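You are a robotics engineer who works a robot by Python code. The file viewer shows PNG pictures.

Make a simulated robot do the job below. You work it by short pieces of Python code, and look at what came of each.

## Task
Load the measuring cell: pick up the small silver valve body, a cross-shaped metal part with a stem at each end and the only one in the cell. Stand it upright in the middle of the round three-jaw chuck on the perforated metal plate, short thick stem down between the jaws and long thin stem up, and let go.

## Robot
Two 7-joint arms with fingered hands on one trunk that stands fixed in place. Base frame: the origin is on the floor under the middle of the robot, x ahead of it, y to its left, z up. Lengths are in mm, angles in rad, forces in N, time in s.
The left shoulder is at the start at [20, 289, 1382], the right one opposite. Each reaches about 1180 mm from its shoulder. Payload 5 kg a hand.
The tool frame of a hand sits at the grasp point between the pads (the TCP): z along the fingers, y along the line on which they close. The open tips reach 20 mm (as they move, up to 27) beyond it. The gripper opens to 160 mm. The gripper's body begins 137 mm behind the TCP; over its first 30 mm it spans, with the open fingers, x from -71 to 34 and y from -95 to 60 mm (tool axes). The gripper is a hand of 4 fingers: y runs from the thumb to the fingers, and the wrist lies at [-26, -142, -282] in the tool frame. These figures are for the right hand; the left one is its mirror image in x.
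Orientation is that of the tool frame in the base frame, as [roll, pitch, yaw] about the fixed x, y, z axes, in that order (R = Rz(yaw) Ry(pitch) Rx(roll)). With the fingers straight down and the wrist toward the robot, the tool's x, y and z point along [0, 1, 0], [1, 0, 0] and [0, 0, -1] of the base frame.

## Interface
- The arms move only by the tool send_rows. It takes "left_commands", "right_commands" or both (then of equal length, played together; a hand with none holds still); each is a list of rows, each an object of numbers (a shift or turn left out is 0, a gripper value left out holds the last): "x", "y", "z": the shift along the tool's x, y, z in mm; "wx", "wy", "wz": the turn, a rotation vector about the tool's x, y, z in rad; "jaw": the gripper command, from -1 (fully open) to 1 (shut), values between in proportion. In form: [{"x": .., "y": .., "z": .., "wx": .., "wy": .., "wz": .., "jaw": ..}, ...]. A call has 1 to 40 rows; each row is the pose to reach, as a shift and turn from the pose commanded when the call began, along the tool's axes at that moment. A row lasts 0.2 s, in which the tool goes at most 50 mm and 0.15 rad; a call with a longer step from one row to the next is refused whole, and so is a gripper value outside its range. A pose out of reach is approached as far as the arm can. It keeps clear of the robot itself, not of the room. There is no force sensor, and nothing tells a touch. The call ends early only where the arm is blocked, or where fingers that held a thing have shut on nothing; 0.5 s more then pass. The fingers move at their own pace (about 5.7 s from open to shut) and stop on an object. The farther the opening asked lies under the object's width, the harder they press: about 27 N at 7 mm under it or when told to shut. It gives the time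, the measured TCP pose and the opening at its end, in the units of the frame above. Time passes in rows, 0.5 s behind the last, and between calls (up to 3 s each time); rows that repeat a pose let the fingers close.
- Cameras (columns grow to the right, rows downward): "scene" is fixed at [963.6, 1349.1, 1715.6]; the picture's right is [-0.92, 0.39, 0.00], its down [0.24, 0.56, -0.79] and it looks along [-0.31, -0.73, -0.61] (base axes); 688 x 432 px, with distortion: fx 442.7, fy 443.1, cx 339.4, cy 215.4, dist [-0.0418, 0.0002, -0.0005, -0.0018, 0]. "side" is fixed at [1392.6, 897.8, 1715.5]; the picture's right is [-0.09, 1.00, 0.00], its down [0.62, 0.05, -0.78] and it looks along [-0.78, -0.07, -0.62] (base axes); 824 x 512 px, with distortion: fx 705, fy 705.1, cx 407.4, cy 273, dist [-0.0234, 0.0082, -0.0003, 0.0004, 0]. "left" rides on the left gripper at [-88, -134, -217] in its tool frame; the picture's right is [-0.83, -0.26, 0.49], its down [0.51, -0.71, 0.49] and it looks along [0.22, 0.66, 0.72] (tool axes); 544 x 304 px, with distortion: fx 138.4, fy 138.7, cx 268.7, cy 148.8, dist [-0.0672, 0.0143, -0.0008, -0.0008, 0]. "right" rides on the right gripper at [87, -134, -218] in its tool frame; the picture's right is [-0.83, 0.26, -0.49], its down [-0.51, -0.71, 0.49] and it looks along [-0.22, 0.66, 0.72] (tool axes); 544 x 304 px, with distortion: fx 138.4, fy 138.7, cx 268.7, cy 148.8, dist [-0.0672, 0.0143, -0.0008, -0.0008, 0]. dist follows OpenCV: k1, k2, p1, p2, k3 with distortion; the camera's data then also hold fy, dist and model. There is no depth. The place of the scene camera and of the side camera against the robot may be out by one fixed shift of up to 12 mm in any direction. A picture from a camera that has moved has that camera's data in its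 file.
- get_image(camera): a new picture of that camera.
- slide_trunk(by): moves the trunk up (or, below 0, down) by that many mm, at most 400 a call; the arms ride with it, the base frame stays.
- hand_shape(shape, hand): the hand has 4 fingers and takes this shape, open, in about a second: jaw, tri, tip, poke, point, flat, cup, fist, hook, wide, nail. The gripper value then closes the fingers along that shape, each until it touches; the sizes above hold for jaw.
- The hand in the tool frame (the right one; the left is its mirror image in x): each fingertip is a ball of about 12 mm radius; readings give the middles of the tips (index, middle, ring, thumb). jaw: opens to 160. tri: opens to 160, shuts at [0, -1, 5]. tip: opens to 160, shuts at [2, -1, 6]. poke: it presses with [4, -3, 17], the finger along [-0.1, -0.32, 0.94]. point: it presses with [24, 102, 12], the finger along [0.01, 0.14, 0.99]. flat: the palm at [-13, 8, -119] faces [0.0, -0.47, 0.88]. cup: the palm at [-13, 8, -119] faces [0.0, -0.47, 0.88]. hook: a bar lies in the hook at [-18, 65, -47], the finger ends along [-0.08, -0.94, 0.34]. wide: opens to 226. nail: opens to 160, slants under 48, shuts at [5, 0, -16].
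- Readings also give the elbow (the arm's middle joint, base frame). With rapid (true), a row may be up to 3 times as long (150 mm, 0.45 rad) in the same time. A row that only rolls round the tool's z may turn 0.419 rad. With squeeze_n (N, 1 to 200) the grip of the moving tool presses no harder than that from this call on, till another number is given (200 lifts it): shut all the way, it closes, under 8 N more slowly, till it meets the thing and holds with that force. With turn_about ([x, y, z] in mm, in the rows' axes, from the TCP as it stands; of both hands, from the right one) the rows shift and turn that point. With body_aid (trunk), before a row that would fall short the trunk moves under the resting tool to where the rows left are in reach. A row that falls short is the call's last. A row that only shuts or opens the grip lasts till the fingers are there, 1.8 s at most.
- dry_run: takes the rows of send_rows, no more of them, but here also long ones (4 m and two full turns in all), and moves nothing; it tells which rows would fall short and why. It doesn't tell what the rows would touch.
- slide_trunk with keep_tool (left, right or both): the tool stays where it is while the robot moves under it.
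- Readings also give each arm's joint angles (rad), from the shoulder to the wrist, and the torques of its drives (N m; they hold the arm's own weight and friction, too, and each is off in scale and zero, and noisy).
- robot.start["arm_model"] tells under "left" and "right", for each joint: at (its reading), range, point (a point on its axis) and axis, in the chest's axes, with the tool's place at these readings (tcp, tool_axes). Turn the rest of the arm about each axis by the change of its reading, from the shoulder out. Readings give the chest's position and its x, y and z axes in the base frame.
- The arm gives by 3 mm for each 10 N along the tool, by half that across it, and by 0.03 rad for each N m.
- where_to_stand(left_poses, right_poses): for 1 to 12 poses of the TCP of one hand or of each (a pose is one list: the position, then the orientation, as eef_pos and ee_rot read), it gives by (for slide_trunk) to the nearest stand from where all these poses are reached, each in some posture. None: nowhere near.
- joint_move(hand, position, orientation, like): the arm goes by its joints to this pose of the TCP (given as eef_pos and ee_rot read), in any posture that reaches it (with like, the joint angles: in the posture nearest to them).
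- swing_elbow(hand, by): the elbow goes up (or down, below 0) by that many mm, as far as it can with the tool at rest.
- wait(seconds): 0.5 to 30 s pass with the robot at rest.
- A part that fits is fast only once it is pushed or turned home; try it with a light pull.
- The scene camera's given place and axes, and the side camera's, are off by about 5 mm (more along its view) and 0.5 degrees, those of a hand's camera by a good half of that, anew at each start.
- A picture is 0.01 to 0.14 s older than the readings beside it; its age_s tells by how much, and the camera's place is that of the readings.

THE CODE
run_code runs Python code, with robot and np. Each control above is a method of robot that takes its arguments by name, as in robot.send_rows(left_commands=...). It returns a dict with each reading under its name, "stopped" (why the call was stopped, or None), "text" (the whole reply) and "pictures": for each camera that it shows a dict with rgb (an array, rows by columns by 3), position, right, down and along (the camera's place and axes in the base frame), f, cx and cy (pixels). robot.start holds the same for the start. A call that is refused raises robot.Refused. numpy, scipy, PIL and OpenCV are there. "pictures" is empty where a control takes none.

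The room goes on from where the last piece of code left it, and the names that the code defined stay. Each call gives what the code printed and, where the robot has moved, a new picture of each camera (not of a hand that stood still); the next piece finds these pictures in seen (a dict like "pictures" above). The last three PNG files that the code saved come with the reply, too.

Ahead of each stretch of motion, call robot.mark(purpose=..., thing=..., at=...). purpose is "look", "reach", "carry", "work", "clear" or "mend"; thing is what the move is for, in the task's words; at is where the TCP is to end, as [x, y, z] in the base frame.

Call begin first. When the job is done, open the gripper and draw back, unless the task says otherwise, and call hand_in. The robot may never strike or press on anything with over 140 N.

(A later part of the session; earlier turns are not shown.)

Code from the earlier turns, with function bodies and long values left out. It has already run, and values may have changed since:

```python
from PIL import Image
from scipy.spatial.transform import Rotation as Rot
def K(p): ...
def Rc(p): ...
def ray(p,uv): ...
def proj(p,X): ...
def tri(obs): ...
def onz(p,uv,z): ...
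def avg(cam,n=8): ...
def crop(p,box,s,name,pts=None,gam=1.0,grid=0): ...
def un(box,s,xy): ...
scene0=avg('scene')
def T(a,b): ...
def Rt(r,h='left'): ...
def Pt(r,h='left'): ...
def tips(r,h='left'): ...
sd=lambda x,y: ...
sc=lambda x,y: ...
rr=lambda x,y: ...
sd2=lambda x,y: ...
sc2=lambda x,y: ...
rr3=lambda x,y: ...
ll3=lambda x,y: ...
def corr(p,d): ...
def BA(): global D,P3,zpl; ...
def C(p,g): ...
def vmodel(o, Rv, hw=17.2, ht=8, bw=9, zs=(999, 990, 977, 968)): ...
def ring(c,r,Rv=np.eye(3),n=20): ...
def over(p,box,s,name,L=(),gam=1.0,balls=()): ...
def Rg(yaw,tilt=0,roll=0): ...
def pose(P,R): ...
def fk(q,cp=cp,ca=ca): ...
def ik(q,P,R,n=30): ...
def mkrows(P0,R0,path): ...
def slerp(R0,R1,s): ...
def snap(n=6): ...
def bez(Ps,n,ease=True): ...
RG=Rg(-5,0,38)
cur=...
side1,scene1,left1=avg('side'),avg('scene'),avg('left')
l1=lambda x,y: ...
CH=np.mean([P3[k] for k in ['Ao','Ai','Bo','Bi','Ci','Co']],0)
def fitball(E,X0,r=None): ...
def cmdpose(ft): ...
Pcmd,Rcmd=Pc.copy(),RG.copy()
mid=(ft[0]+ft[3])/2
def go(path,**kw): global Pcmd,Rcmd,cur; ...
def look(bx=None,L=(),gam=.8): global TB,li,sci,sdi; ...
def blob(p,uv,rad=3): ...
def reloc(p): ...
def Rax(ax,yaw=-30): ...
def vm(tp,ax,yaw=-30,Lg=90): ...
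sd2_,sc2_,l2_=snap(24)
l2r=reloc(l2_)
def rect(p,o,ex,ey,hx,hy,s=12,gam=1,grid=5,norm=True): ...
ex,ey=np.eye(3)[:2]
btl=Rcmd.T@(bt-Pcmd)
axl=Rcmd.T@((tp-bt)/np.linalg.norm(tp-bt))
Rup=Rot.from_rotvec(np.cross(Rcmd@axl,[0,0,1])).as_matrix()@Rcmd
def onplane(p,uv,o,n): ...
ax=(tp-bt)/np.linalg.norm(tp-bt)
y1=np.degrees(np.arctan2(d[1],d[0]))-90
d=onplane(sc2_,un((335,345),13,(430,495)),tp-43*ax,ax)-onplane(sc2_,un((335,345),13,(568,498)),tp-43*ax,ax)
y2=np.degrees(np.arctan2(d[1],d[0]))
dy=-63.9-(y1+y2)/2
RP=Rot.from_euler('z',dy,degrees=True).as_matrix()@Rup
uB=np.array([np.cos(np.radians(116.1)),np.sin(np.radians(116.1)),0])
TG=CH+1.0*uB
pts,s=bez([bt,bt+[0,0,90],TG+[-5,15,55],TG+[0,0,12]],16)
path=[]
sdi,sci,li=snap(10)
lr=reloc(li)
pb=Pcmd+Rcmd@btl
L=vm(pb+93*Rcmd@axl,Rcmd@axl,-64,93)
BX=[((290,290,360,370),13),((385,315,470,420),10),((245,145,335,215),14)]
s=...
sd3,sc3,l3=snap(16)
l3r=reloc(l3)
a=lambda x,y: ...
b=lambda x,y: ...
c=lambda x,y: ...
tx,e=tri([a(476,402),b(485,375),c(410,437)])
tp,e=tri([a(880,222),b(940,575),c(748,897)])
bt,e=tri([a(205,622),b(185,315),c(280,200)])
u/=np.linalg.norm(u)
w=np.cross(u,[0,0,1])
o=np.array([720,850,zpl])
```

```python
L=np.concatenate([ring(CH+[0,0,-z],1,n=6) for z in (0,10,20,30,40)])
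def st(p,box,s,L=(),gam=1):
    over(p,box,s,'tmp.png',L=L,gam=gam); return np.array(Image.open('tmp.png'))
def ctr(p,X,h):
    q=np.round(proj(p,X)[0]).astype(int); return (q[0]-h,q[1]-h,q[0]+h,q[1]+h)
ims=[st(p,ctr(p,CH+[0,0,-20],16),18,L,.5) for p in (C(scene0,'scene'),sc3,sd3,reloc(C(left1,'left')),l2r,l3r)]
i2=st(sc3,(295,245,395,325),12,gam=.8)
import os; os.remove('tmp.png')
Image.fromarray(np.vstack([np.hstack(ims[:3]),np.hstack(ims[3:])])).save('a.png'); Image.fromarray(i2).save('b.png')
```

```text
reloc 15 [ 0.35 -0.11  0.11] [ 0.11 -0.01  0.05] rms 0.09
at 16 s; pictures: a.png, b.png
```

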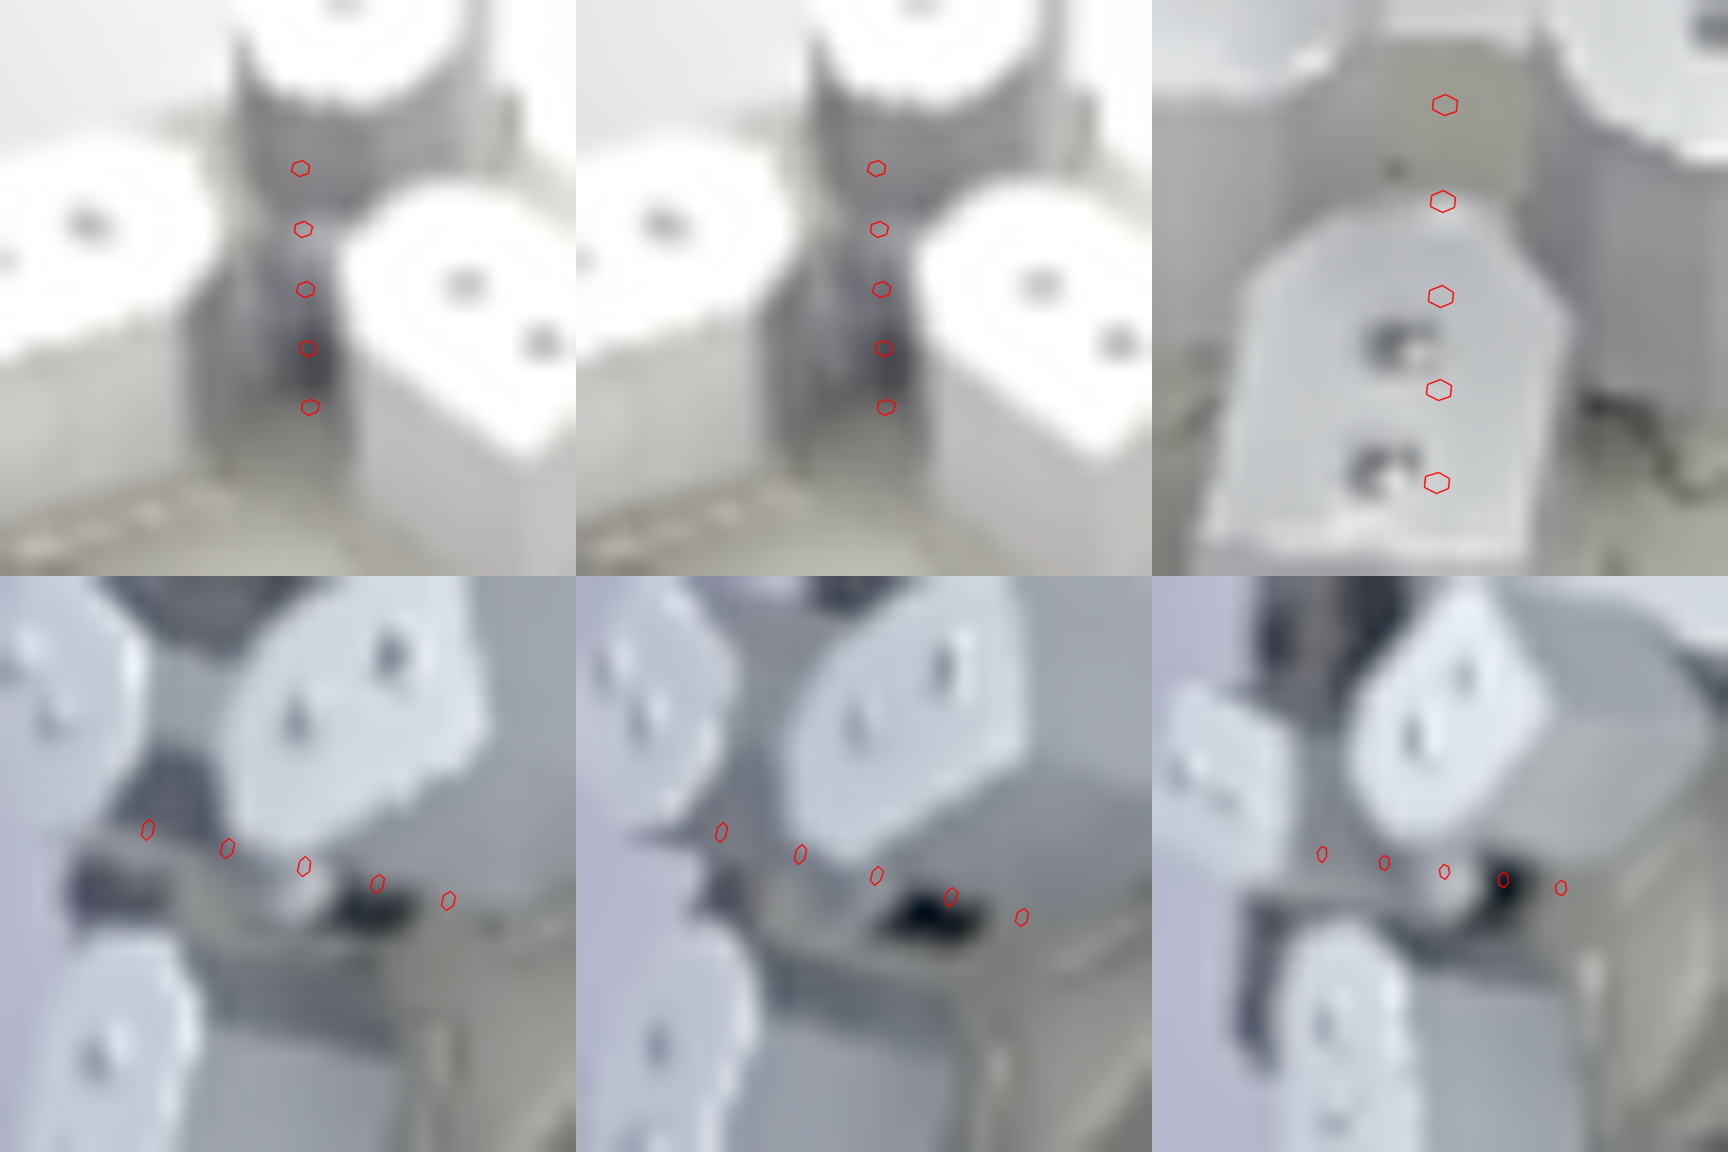

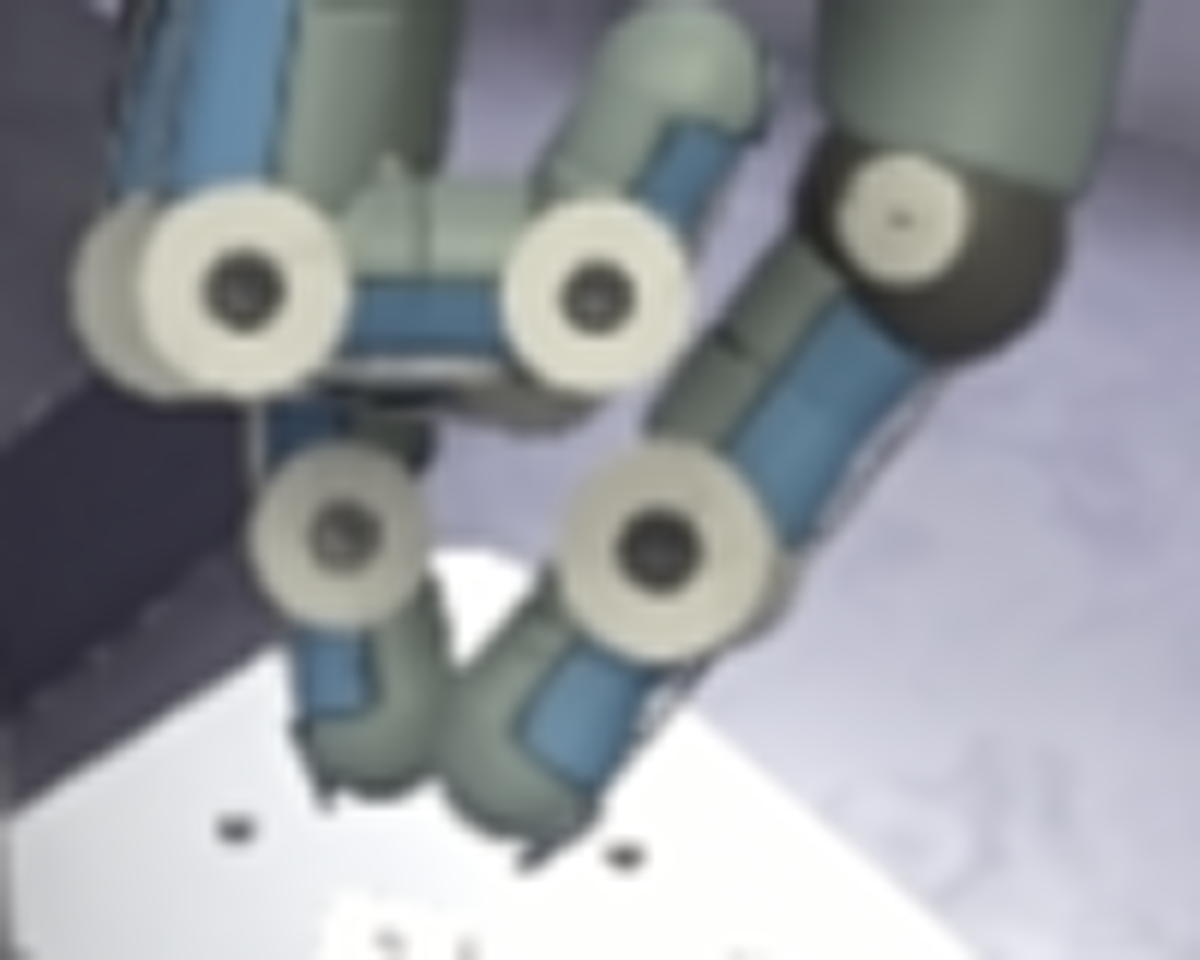

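```python
robot.mark(purpose='mend',thing='valve body',at=[670,826,955])
cur=robot.hand_shape(shape='nail',hand='left'); print(cur['text'])
Pcmd,Rcmd,Tc,sdv=cmdpose(cur['left_fingertips']); print(Pcmd,sdv,Rot.from_matrix(Rt(cur)@Rcmd.T).as_rotvec()*57.3)
VC=np.array([670.0,825.7,951.5]); yawv=43.4
for r1_ in (-20,-30,-40):
  Rp=Rg(yawv,0,r1_); Pp=VC+[0,0,4]-Rp@[-5,0,-16]
  path=[(Pcmd+(Pp+[0,0,100]-Pcmd)*s,slerp(Rcmd,Rp,s)) for s in np.linspace(0,1,15)[1:]]+[(Pp,Rp)]
  q=np.array(cur['left_joint angles'])
  for P,Rr in path: q,e=ik(q,P,Rr)
  print('pick',r1_,q,e,fk(q)[2][[3,5]].ravel(),robot.dry_run(left_commands=mkrows(Pcmd,Rcmd,path))['text'].split('\n')[0])
  for y2 in (43,20,0,-20,-40):
    R=Rg(y2,0,r1_+90); P2=CH+[0,0,17]-R@[-5,0,-16]
    p2=[(Pp+[0,0,130]+(P2+[0,0,40]-Pp-[0,0,130])*s,slerp(Rp,R,s)) for s in np.linspace(0,1,13)]+[(P2,R)]
    q2=q.copy(); m6=9
    for P,Rr in p2: q2,e=ik(q2,P,Rr); m6=min(m6,q2[5])
    print('   place',y2,q2,round(e,3),round(m6,2),fk(q2)[2][[3,5]].ravel(),robot.dry_run(left_commands=mkrows(Pcmd,Rcmd,path+p2))['text'].split('\n')[0][:90])
```

```text
time_s: 16.5
left_eef_pos: [776.3, 884.0, 1157.6]
left_ee_rot: [2.961, -0.648, 1.024]
left_opening: 144.6
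left_shape: nail
left_fingertips: [[0.4, 90.0, 4.5], [15.0, -5.8, -74.6], [44.7, -10.8, -86.8], [1.1, -88.1, 4.3]]
left_joint angles: [1.913, 0.398, -1.105, 1.086, -1.08, 1.199, 0.585]
left_joint torques: [33.0, -9.15, -15.41, -13.32, 3.89, 1.46, 0.13]
left_elbow: [402.7, 489.7, 1501.6]
right_eef_pos: [640.9, 77.2, 1291.2]
right_ee_rot: [-3.138, 0.002, 1.572]
right_opening: 159.6
right_shape: jaw
right_fingertips: [[11.3, 90.1, 5.4], [-19.6, 91.4, 5.8], [-47.4, 92.9, 0.0], [-0.7, -93.0, 3.5]]
right_joint angles: [2.454, 0.11, 1.016, 1.745, 1.737, 1.018, -1.616]
right_joint torques: [36.31, 14.04, 14.93, -18.15, -3.93, -0.4, 0.3]
right_elbow: [317.2, -310.0, 1716.9]
trunk travel left (down, up): [-384.0, 306.0]
chest position: [10.8, 5.7, 1381.2]
chest axes: [[1.0, -0.0001, -0.0078], [0.0, 1.0, -0.0045], [0.0078, 0.0045, 1.0]]
[ 776.48  884.91 1157.14] [2.11 0.94 0.3 ] [-0.24  0.18 -0.1 ]
pick -20 [ 1.81  0.43 -0.81  1.31 -1.12  0.77  1.85] 3.7645192110220614e-06 [ 410.08  500.45 1453.42  483.75  815.39 1194.64] every row is in reach
   place 43 [ 1.08  0.18 -2.47  0.59 -1.84  1.19  3.  ] 0.785 0.62 [ 418.29  392.71 1202.37  786.16  582.44 1186.62] left hand would fall short: row 25, 26, 27, 28, 29 (row 25: joint 7 at its end (1 is at th
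   place 20 [ 1.18 -0.04 -1.84  0.91 -2.15  0.47  2.89] 0.0 0.39 [ 437.99  306.6  1219.28  738.78  589.07 1182.96] every row is in reach
   place 0 [ 1.21 -0.13 -1.66  1.25 -0.4   0.3   0.94] 0.0 0.3 [ 440.05  267.83 1225.36  648.37  623.33 1182.9 ] every row is in reach
   place -20 [ 1.3  -0.06 -1.48  1.37  0.02  0.79  0.27] 0.0 0.66 [ 451.03  298.25 1256.96  575.17  686.43 1182.89] every row is in reach
   place -40 [ 1.46  0.15 -1.23  1.3  -0.15  1.21 -0.05] 0.0 0.76 [ 453.98  387.35 1321.07  527.97  770.77 1182.88] every row is in reach
pick -30 [ 1.79  0.53 -0.76  1.26 -1.1   0.89  1.86] 3.6671096619059053e-06 [ 390.21  537.18 1440.1   456.48  844.23 1170.09] every row is in reach
   place 43 [ 1.5   0.47 -2.57  0.03 -1.77  1.2   3.  ] 0.374 0.66 [ 411.97  508.82 1383.64  783.94  685.89 1340.38] left hand would fall short: row 26, 27, 28, 29 (row 26: joint 7 at its end (1 is at the sh
   place 20 [ 1.31 -0.04 -1.65  0.95 -2.    0.42  2.66] 0.0 0.41 [ 454.14  307.   1269.14  730.37  612.14 1222.66] every row is in reach
   place 0 [ 1.4  -0.08 -1.45  1.24 -0.56  0.38  0.91] 0.0 0.38 [ 461.8   286.78 1302.48  648.37  647.88 1222.6 ] every row is in reach
   place -20 [ 1.5   0.02 -1.29  1.33 -0.29  0.8   0.32] 0.0 0.75 [ 465.18  330.49 1340.57  583.57  709.5  1222.59] every row is in reach
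   place -40 [ 1.61  0.23 -1.11  1.24 -0.48  1.13  0.04] 0.0 0.89 [ 449.51  420.62 1385.59  543.74  789.58 1222.59] every row is in reach
pick -40 [ 1.75  0.63 -0.68  1.19 -1.09  1.01  1.9 ] 4.291642881849946e-06 [ 368.11  571.   1418.85  432.55  869.54 1139.01] every row is in reach
   place 43 [ 1.32  0.33 -2.38  0.23 -1.65  1.11  3.  ] 0.252 0.69 [ 428.76  458.92 1305.28  801.86  631.91 1255.76] left hand would fall short: row 27, 28, 29 (row 27: joint 7 at its end (1 is at the should
   place 20 [ 1.44 -0.01 -1.49  0.97 -1.86  0.42  2.44] 0.0 0.42 [ 463.42  321.91 1319.6   719.7   641.34 1257.47] every row is in reach
   place 0 [ 1.57  0.   -1.26  1.2  -0.8   0.44  0.99] 0.0 0.44 [ 467.53  324.08 1371.23  648.36  678.95 1257.43] every row is in reach
   place -20 [ 1.65  0.12 -1.15  1.25 -0.62  0.78  0.46] 0.0 0.78 [ 460.33  374.93 1403.49  594.19  738.7  1257.42] every row is in reach
   place -40 [ 1.71  0.31 -1.03  1.12 -0.8   1.05  0.22] 0.0 1.01 [ 434.65  456.87 1424.21  563.71  813.38 1257.42] every row is in reach
at 19 s; pictures: scene, left, side
```

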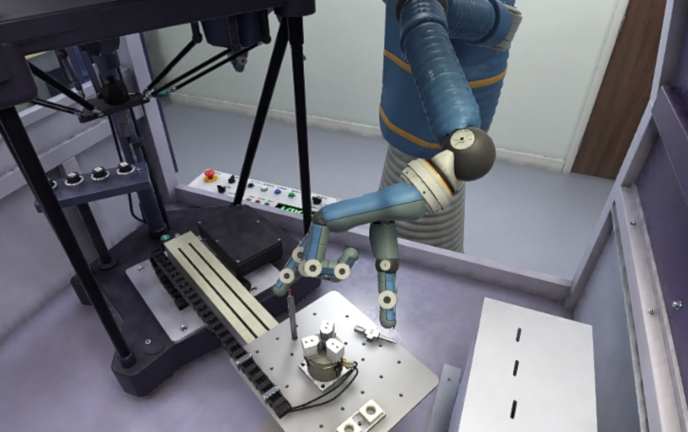

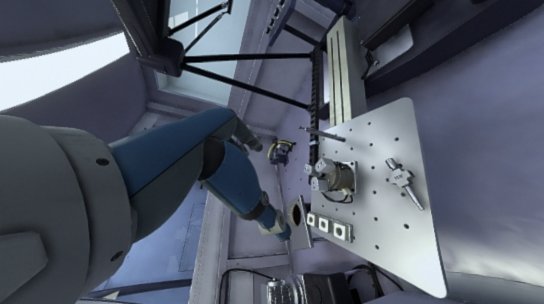

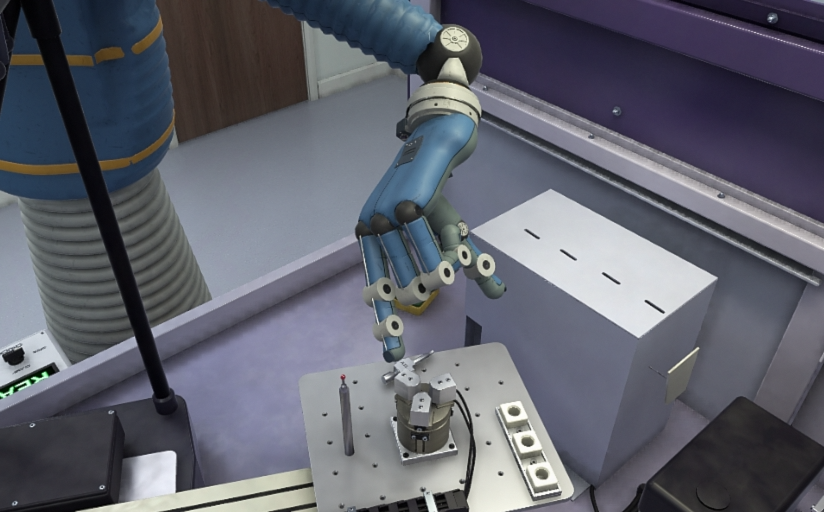

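```python
Rp=Rg(yawv,0,-20); Ph=VC+[0,0,45]-Rp@[-5,0,-16]-[3,2,2]
pts,s=bez([Pcmd,Pcmd+[-70,-40,0],Ph+[0,0,110],Ph],22)
robot.mark(purpose='mend',thing='valve body',at=[float(v) for v in Ph-[0,0,41]])
R0_=Rcmd.copy()
go([(p,slerp(R0_,Rp,min(1,x*1.15)),0.45) for p,x in zip(pts,s)])
sdi,sci,li=snap(12); lr=reloc(li)
OFF2=np.array([2.7,3.3,3.4])
TB=tips(cur)[[0,3]]+OFF2; print(TB); B=[(t,12) for t in TB]
for p,h,s_,n in zip((sci,sdi,lr),(40,55,40),(13,10,13),'abc'): print(ctr(p,TB.mean(0)-[0,0,10],h)); over(p,ctr(p,TB.mean(0)-[0,0,10],h),s_,n+'.png',balls=B,gam=.8)
```

```text
stopped None t 24.1 cmd [667.53 823.14 977.75] err [-2.03 -2.34 -0.15] [-0.06 -0.01 -0.08]
left_opening 41.5
left_fingertips [[-3.9, 34.5, -14.9], [15.3, -6.3, -73.1], [44.7, -10.8, -86.8], [-2.7, -36.0, -17.3]]
left_joint angles [1.92, 0.401, -0.857, 1.408, -1.155, 0.789, 1.834]
left_joint torques [29.91, -10.0, -15.77, -12.8, 2.65, 1.41, -0.1]
chest position [10.4, 5.6, 1381.7]
reloc 8 [ 1.88 -3.19 -0.14] [-0.08 -0.19 -0.02] rms 0.13
[[692.32 848.83 996.31]
 [639.68 801.88 998.2 ]]
(np.int64(334), np.int64(281), np.int64(414), np.int64(361))
(np.int64(348), np.int64(293), np.int64(458), np.int64(403))
(np.int64(224), np.int64(138), np.int64(304), np.int64(218))
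at 24 s; pictures: scene, left, side, a.png, b.png, c.png
```

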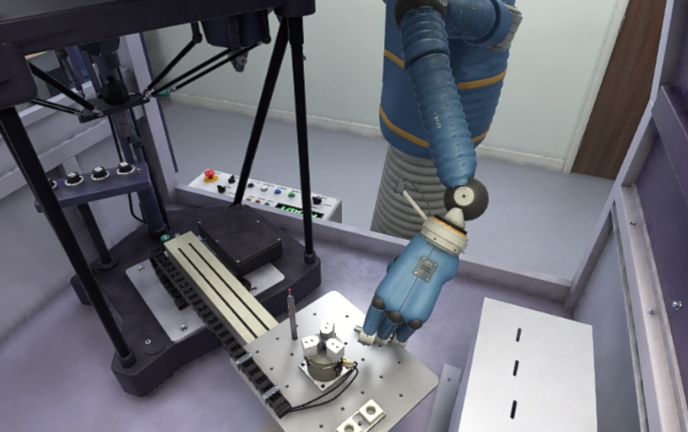

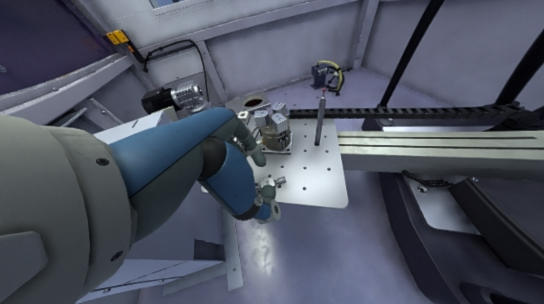

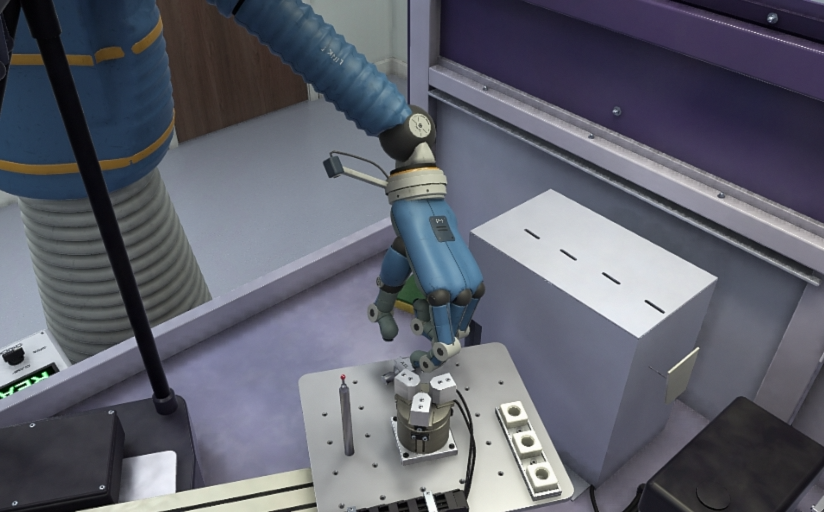

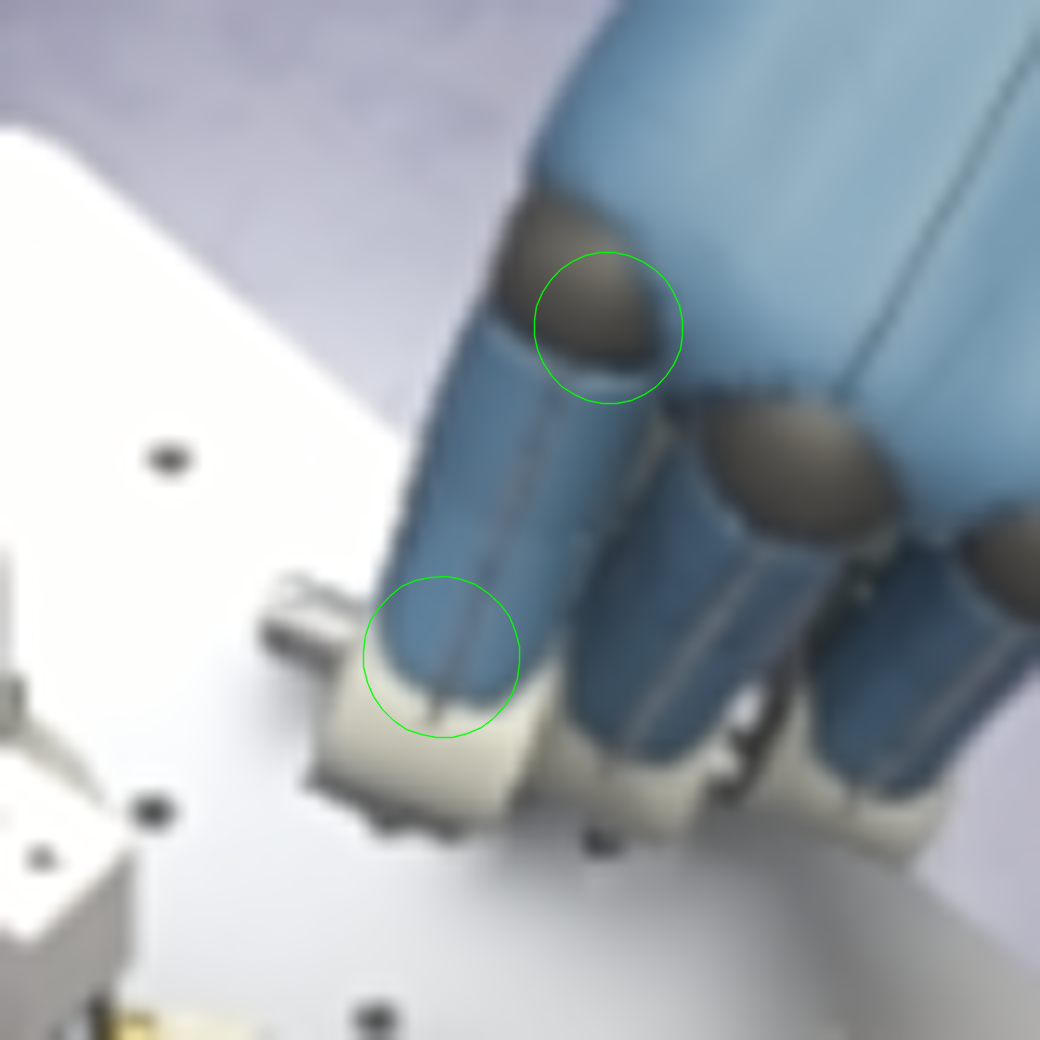

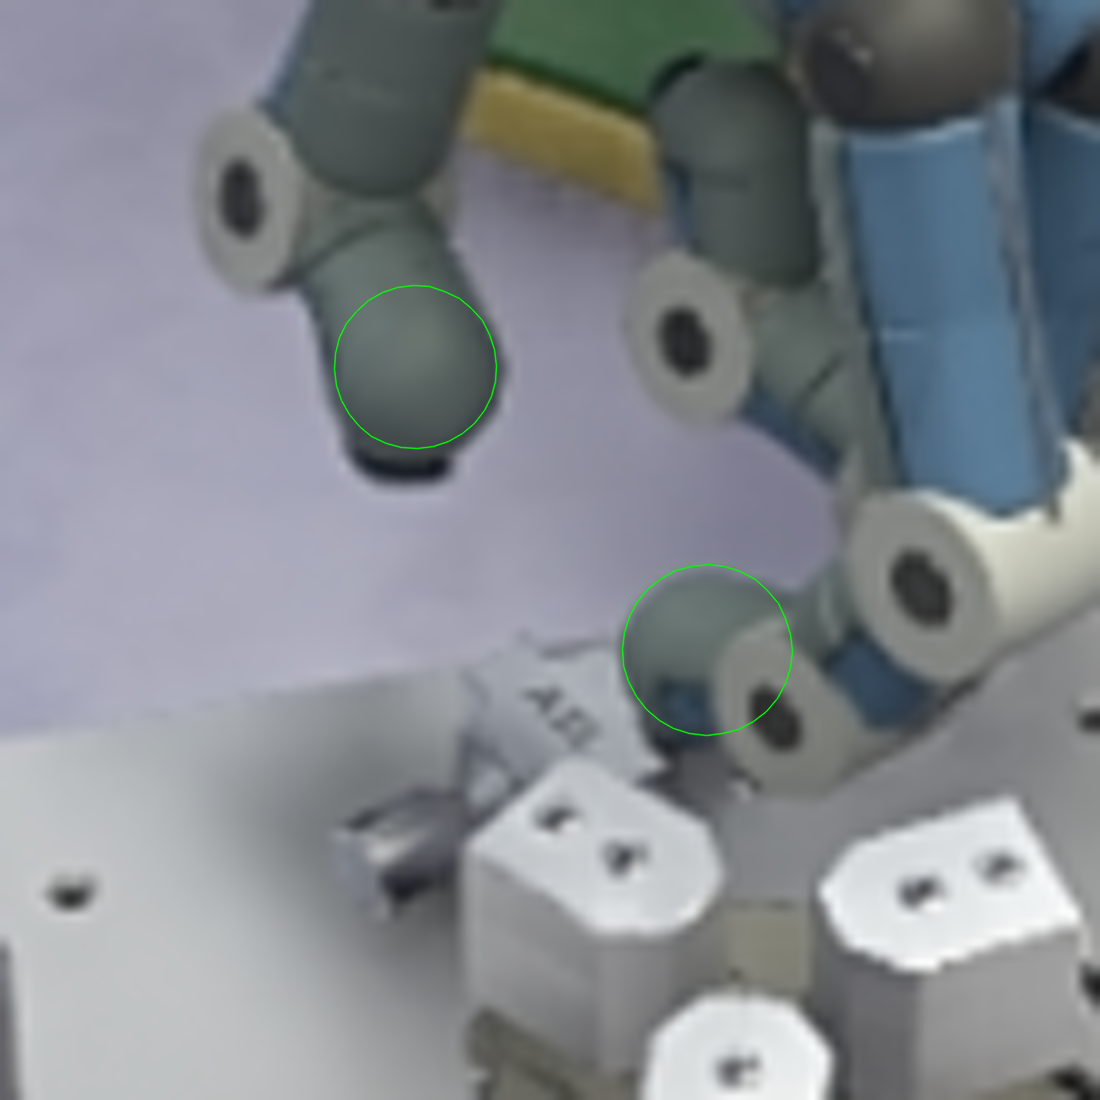

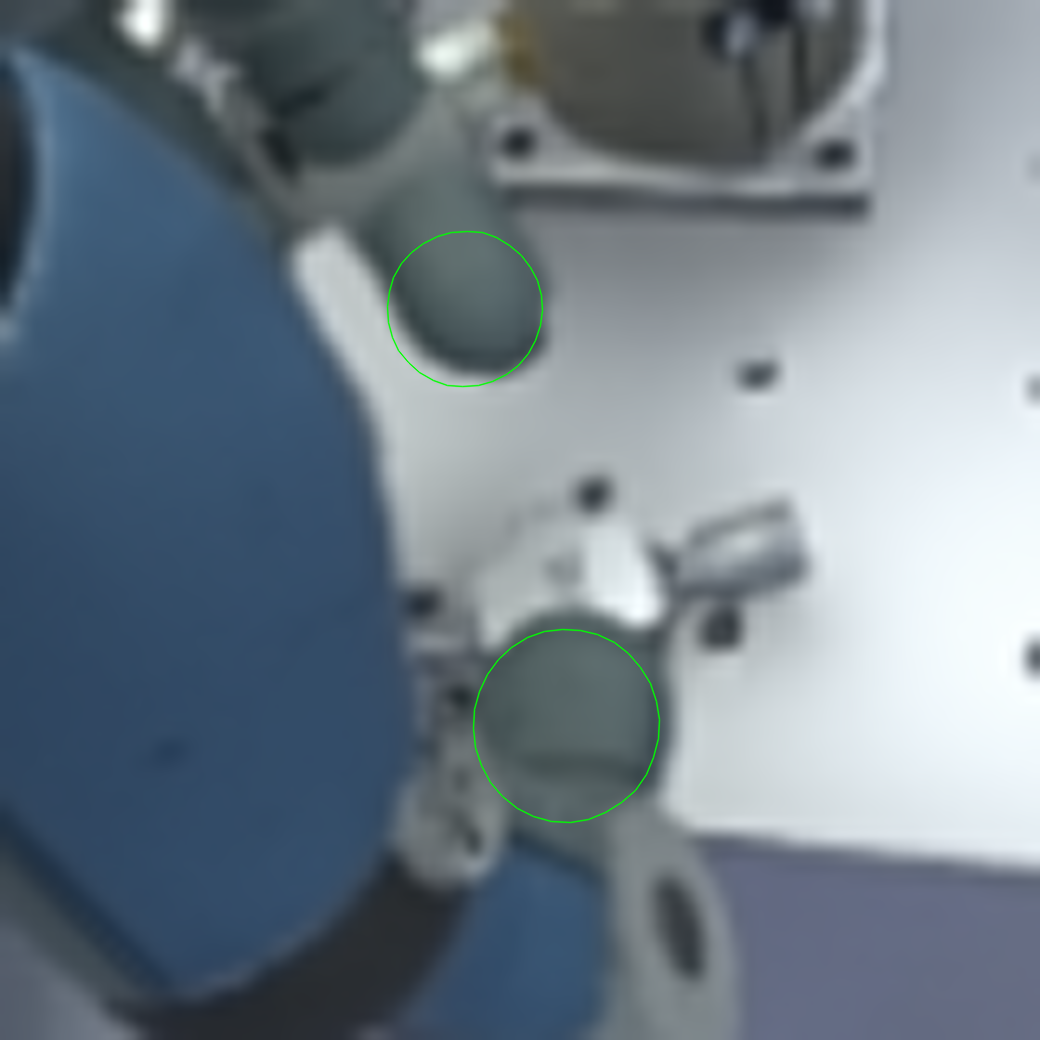

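```python
sd4,sc4,l4,r4=sdi,sci,lr,cur; P4=Pcmd.copy()
Ei=[(sd4,(348,293),10,[(622,650),(632,605),(660,578),(705,566),(750,577),(630,695)]),(l4,(224,138),13,[(392,290),(412,340),(450,368),(490,378),(525,368),(547,330),(545,285)])]
Et=[(sd4,(348,293),10,[(328,385),(342,420),(470,440),(497,405),(505,370),(497,330)]),(l4,(224,138),13,[(500,645),(530,620),(575,608),(620,618),(660,650),(675,710)])]
bi=fitball(Ei,TB[0]); bth=fitball(Et,TB[1]); print(bi,bth)
ft=np.array(cur['left_fingertips'])
print('off cmd',bi[0][:3]-(Pcmd+Rcmd@ft[0]),bth[0][:3]-(Pcmd+Rcmd@ft[3]))
Pa=(bi[0][:3]-Rcmd@ft[0]+bth[0][:3]-Rcmd@ft[3])/2; print('TCP seen',Pa,'read',Pt(cur))
print('cam in tool',Rcmd.T@(l4['position']-Pa))
l1r=reloc(C(left1,'left')); Pa1=np.array([756.0,988.8,1074.7])-RG@mid; print('cam in tool 1',RG.T@(l1r['position']-Pa1)); print('tcp in cam',Rc(l1r)@(Pa1-l1r['position']),Rc(l4)@(Pa-l4['position']))
def ontool(p,uv,x): return Rcmd.T@(onplane(p,uv,Pa+Rcmd[:,0]*x,Rcmd[:,0])-Pa)
for n,xy,x in [('iDIP',(775,717),-18),('iPIP',(922,587),-22),('tIP',(240,200),-18),('tnail',(400,487),-2.7),('inail',(648,738),-9),('mDIP',(686,342),5)]:
    print(n,ontool(sd4,un((348,293),10,xy),x))
crop(sd4,(365,300,450,380),14,'a.png',gam=.6)
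```

```text
(array([693.72, 848.1 , 997.14,  11.95]), np.float64(0.6402392341616896)) (array([641.2 , 801.82, 998.75,  13.19]), np.float64(0.40053688788688735))
off cmd [2.11 0.22 4.05] [2.15 0.96 3.82]
TCP seen [669.66 823.73 981.69] read [665.5 820.8 977.6]
cam in tool [ -89.51 -136.   -219.27]
reloc 15 [ 0.35 -0.11  0.11] [ 0.11 -0.01  0.05] rms 0.09
cam in tool 1 [ -91.78 -135.85 -220.29]
tcp in cam [ -5.66  57.69 268.41] [ -5.16  57.33 266.97]
iDIP [-18.    61.45 -25.72]
iPIP [-22.    80.99 -61.46]
tIP [-18.   -64.66 -31.79]
tnail [ -2.7  -31.26   0.39]
inail [-9.   33.95 -0.87]
mDIP [  5.     6.19 -47.82]
at 24 s; pictures: a.png
```

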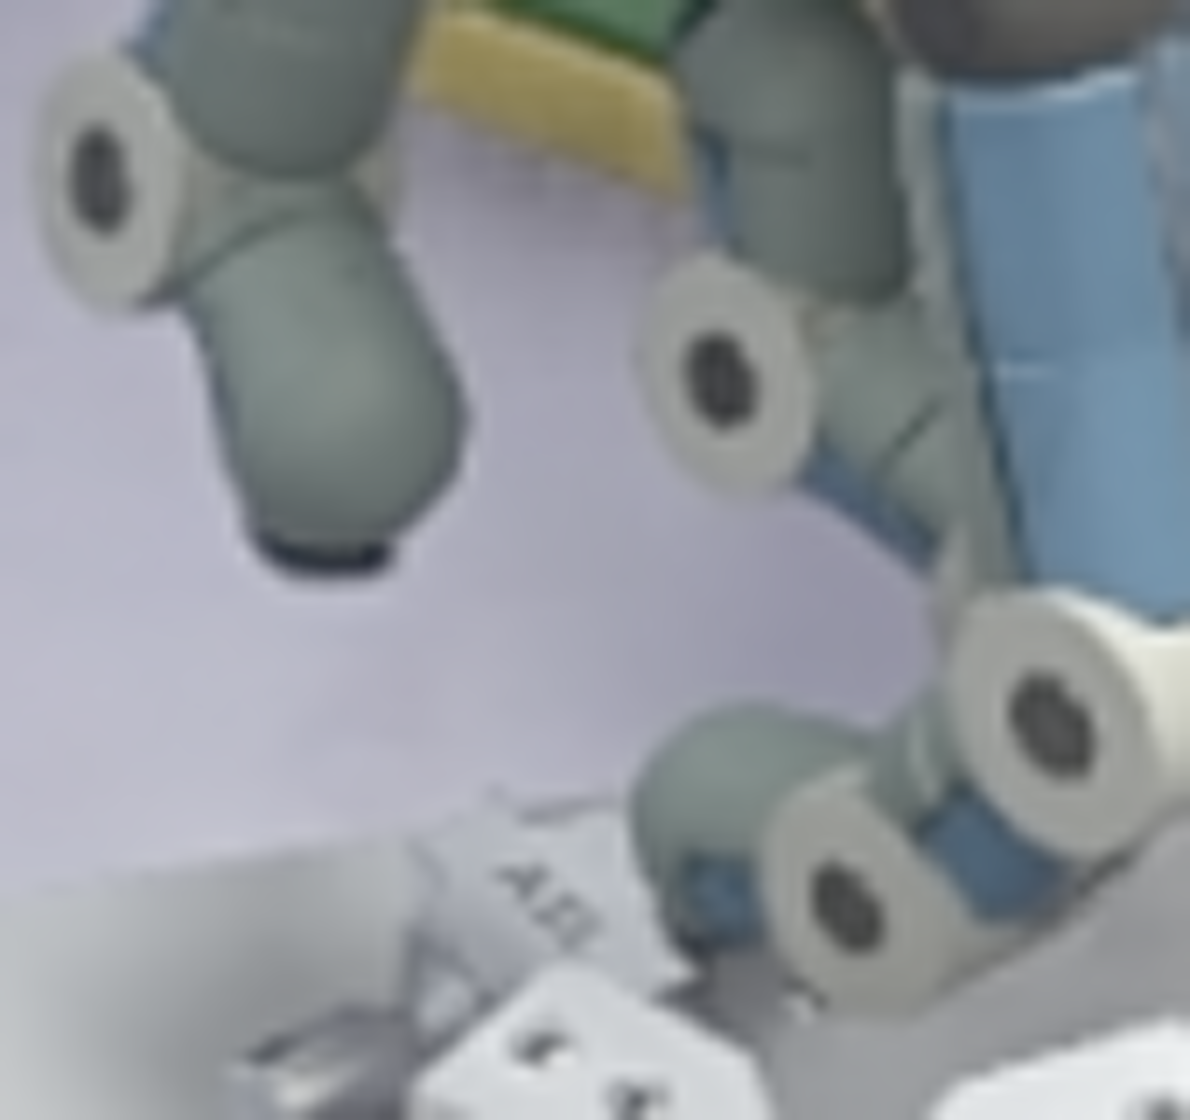

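```python
caps=[((-4,30,-15),(-6,57,-26),12),((-6,57,-26),(-10,78,-61),15),((-10,78,-61),(-20,55,-125),16),
((-3,-31,-17),(-3,-61,-32),13.3),((-3,-61,-32),(-5,-70,-80),17),((-5,-70,-80),(-10,-50,-150),28),
((-15,50,-125),(-5,-70,-190),25),((55,45,-125),(45,-70,-190),25),((20,-90,-210),(26,-142,-282),52),((-88,-134,-217),(-88,-134,-230),25),
((19,45,-50),(17,5,-48),15),((52,37,-55),(50,-3,-57),16)]
HP=np.concatenate([np.linspace(a,b,12) for a,b,r in caps]); HR=np.repeat([c[2] for c in caps],12)
def dbox(X,c,ang,h):
    d=np.abs((X-c)@Rot.from_euler('z',ang,degrees=True).as_matrix())-h; return np.linalg.norm(np.maximum(d,0),axis=1)+np.minimum(d.max(1),0)
def clear(P,R,HP=HP):
    X=P+HP@R.T; o={}
    o['probe']=dbox(X,np.r_[P3['probe'][:2],1010],0,[4,4,80])
    o['box']=dbox(X,np.array([518,1097,900]),45,[160,98,167])
    o['jaw']=np.min([dbox(X,CH+[26*np.cos(a),26*np.sin(a),-20],np.degrees(a),[16.5,11,20]) for a in np.radians([-3.9,116.1,236.1])],0)
    return {k:(round(float((v-HR).min()),1),int(np.argmin(v-HR)//12)) for k,v in o.items()}
Rp=Rg(yawv,0,-28); cl=np.array([-3.3,-.7,-16])+Rp.T@[0,0,-8]; Pp=VC-Rp@cl; print(cl,clear(Pp,Rp))
for y2 in (30,10,-10,-30,-45,-55,-62,-70,-80):
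    R=Rg(y2,0,62); P2=CH+[0,0,16.5]-R@cl
    p2=[(Pp,Rp)]+[(Pp+[0,0,130]+(P2+[0,0,40]-Pp-[0,0,130])*s,slerp(Rp,R,s)) for s in np.linspace(0,1,13)]+[(P2,R)]
    q2=np.array(cur['left_joint angles'])
    for P,Rr in p2: q2,e=ik(q2,P,Rr)
    print(y2,clear(P2,R),q2,round(e,3),robot.dry_run(left_commands=mkrows(Pcmd,Rcmd,p2))['text'].split('\n')[0][:90])
print(np.array(cur['left_joint torques']))
```

```text
[ 0.46 -0.7  -8.94] {'probe': (129.5, 1), 'box': (50.5, 8), 'jaw': (29.8, 2)}
30 {'probe': (7.4, 5), 'box': (248.0, 3), 'jaw': (3.4, 0)} [ 1.19  0.1  -2.09  0.65 -1.93  0.82  3.  ] 0.06 every row is in reach
10 {'probe': (2.4, 6), 'box': (227.1, 4), 'jaw': (3.4, 0)} [ 1.52 -0.07 -1.22  1.13 -1.4   0.04  1.6 ] 0.0 every row is in reach
-10 {'probe': (-5.1, 2), 'box': (206.9, 4), 'jaw': (3.4, 0)} [ 1.4  -0.09 -1.42  1.34 -0.26  0.59  0.53] 0.0 every row is in reach
-30 {'probe': (-18.0, 2), 'box': (176.6, 9), 'jaw': (5.9, 0)} [ 1.55  0.08 -1.19  1.35 -0.3   1.    0.1 ] 0.0 every row is in reach
-45 {'probe': (-8.7, 2), 'box': (108.8, 9), 'jaw': (5.3, 3)} [ 1.62  0.26 -1.08  1.24 -0.5   1.22 -0.06] 0.0 every row is in reach
-55 {'probe': (6.1, 1), 'box': (67.2, 9), 'jaw': (4.1, 3)} [ 1.64  0.39 -1.02  1.1  -0.65  1.33 -0.11] 0.0 every row is in reach
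-62 {'probe': (14.8, 1), 'box': (42.3, 9), 'jaw': (3.9, 3)} [ 1.63  0.48 -0.99  0.97 -0.76  1.39 -0.12] 0.0 every row is in reach
-70 {'probe': (23.5, 1), 'box': (19.9, 9), 'jaw': (3.9, 3)} [ 1.58  0.59 -0.94  0.76 -0.86  1.45 -0.09] 0.0 every row is in reach
-80 {'probe': (32.4, 1), 'box': (0.8, 9), 'jaw': (3.9, 3)} [ 1.31  0.85 -0.77  0.1  -0.94  1.41  0.13] 0.012 left hand would fall short: row 15 (row 15: the arm is stretched; short by 10.0 mm and 0.0
[ 29.91 -10.   -15.77 -12.8    2.65   1.41  -0.1 ]
at 24 s; pictures: scene, side
```

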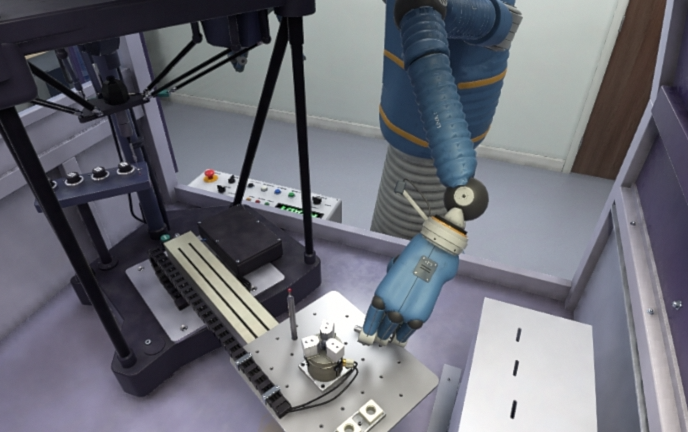

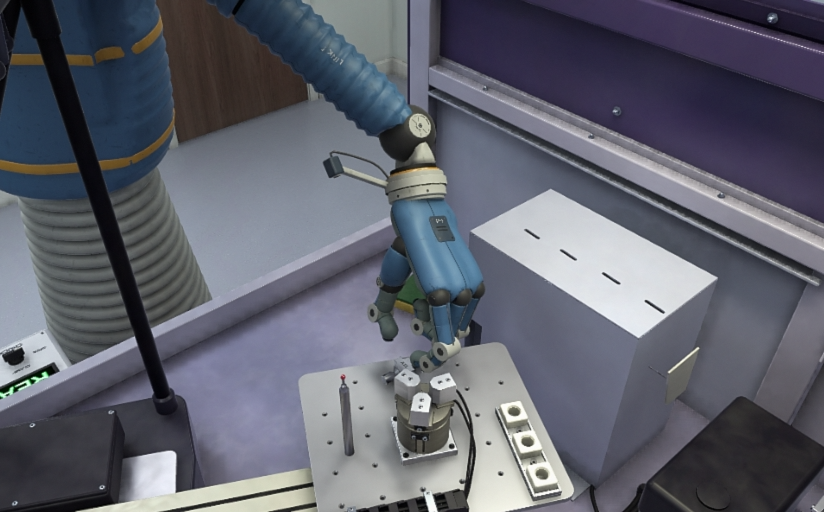

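```python
uV=np.array([np.cos(np.radians(133.4)),np.sin(np.radians(133.4)),0]); wV=np.cross(uV,[0,0,1])
VC=np.array([669.9,825.68,951.5])+0.6*uV   # middle of the cross
OFF=np.array([3.3,2.6,3.8]); Rp=Rg(yawv+2,0,-25); midn=(ft[0]+ft[3])/2
Pg=VC*[1,1,0]+0.5*uV+[0,0,960.0]-Rp@midn-OFF
pts,s=bez([Pcmd,Pg+[0,0,28],Pg+[0,0,15],Pg],8)
robot.mark(purpose='mend',thing='valve body',at=[float(v) for v in Pg])
R0_=Rcmd.copy()
go([(p,slerp(R0_,Rp,min(1,x*1.6))) for p,x in zip(pts,s)])
TIC=np.array([-5.3,57.4,267.4])
def seenTCP(p): return p['position']+Rc(p).T@TIC
def look2(L=(),hs=(35,45,32),ss=(14,12,16),dz=0,n=10):
    global sdi,sci,li,lr,TB,Ps
    sdi,sci,li=snap(n); lr=reloc(li); Ps=seenTCP(lr); print('seen TCP',Ps,'-cmd',Ps-Pcmd,'-read',Ps-Pt(cur))
    TB=Ps+np.array(cur['left_fingertips'])[[0,3]]@Rcmd.T; B=[(TB[0],11.7),(TB[1],13.2)]; print('tips',TB)
    for p,h,s_,n in zip((sci,sdi,lr),hs,ss,'abc'):
        b=tuple(int(v) for v in ctr(p,TB.mean(0)+[0,0,dz],h)); print(n,b,s_); over(p,b,s_,n+'.png',L=L,balls=B,gam=.75)
look2(); print('tips in valve axes (u,w,z)',(TB-VC*[1,1,0])@np.c_[uV,wV,[0,0,1]])
```

```text
stopped None t 26.1 cmd [669.09 821.74 940.21] err [-0.29 -0.94  0.69] [0.12 0.24 0.12]
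left_opening 41.5
left_fingertips [[-3.9, 34.5, -14.9], [15.3, -6.3, -73.1], [44.7, -10.8, -86.8], [-2.7, -36.0, -17.3]]
left_joint angles [1.861, 0.466, -0.784, 1.368, -1.079, 0.805, 1.805]
left_joint torques [29.68, -7.6, -14.13, -13.11, 2.67, 1.98, -0.18]
chest position [10.1, 6.1, 1381.3]
reloc 7 [ 2.48 -2.51  0.16] [-0.09 -0.14  0.07] rms 0.09
seen TCP [671.91 823.43 943.9 ] -cmd [2.82 1.7  3.69] -read [3.11 2.63 3.  ]
tips [[694.17 849.94 959.05]
 [643.17 801.21 960.72]]
a (337, 295, 407, 365) 14
b (358, 318, 448, 408) 12
c (231, 143, 295, 207) 16
tips in valve axes (u,w,z) [[  0.35  34.3  959.05]
 [ -0.01 -36.23 960.72]]
at 26 s; pictures: scene, left, side, a.png, b.png, c.png
```

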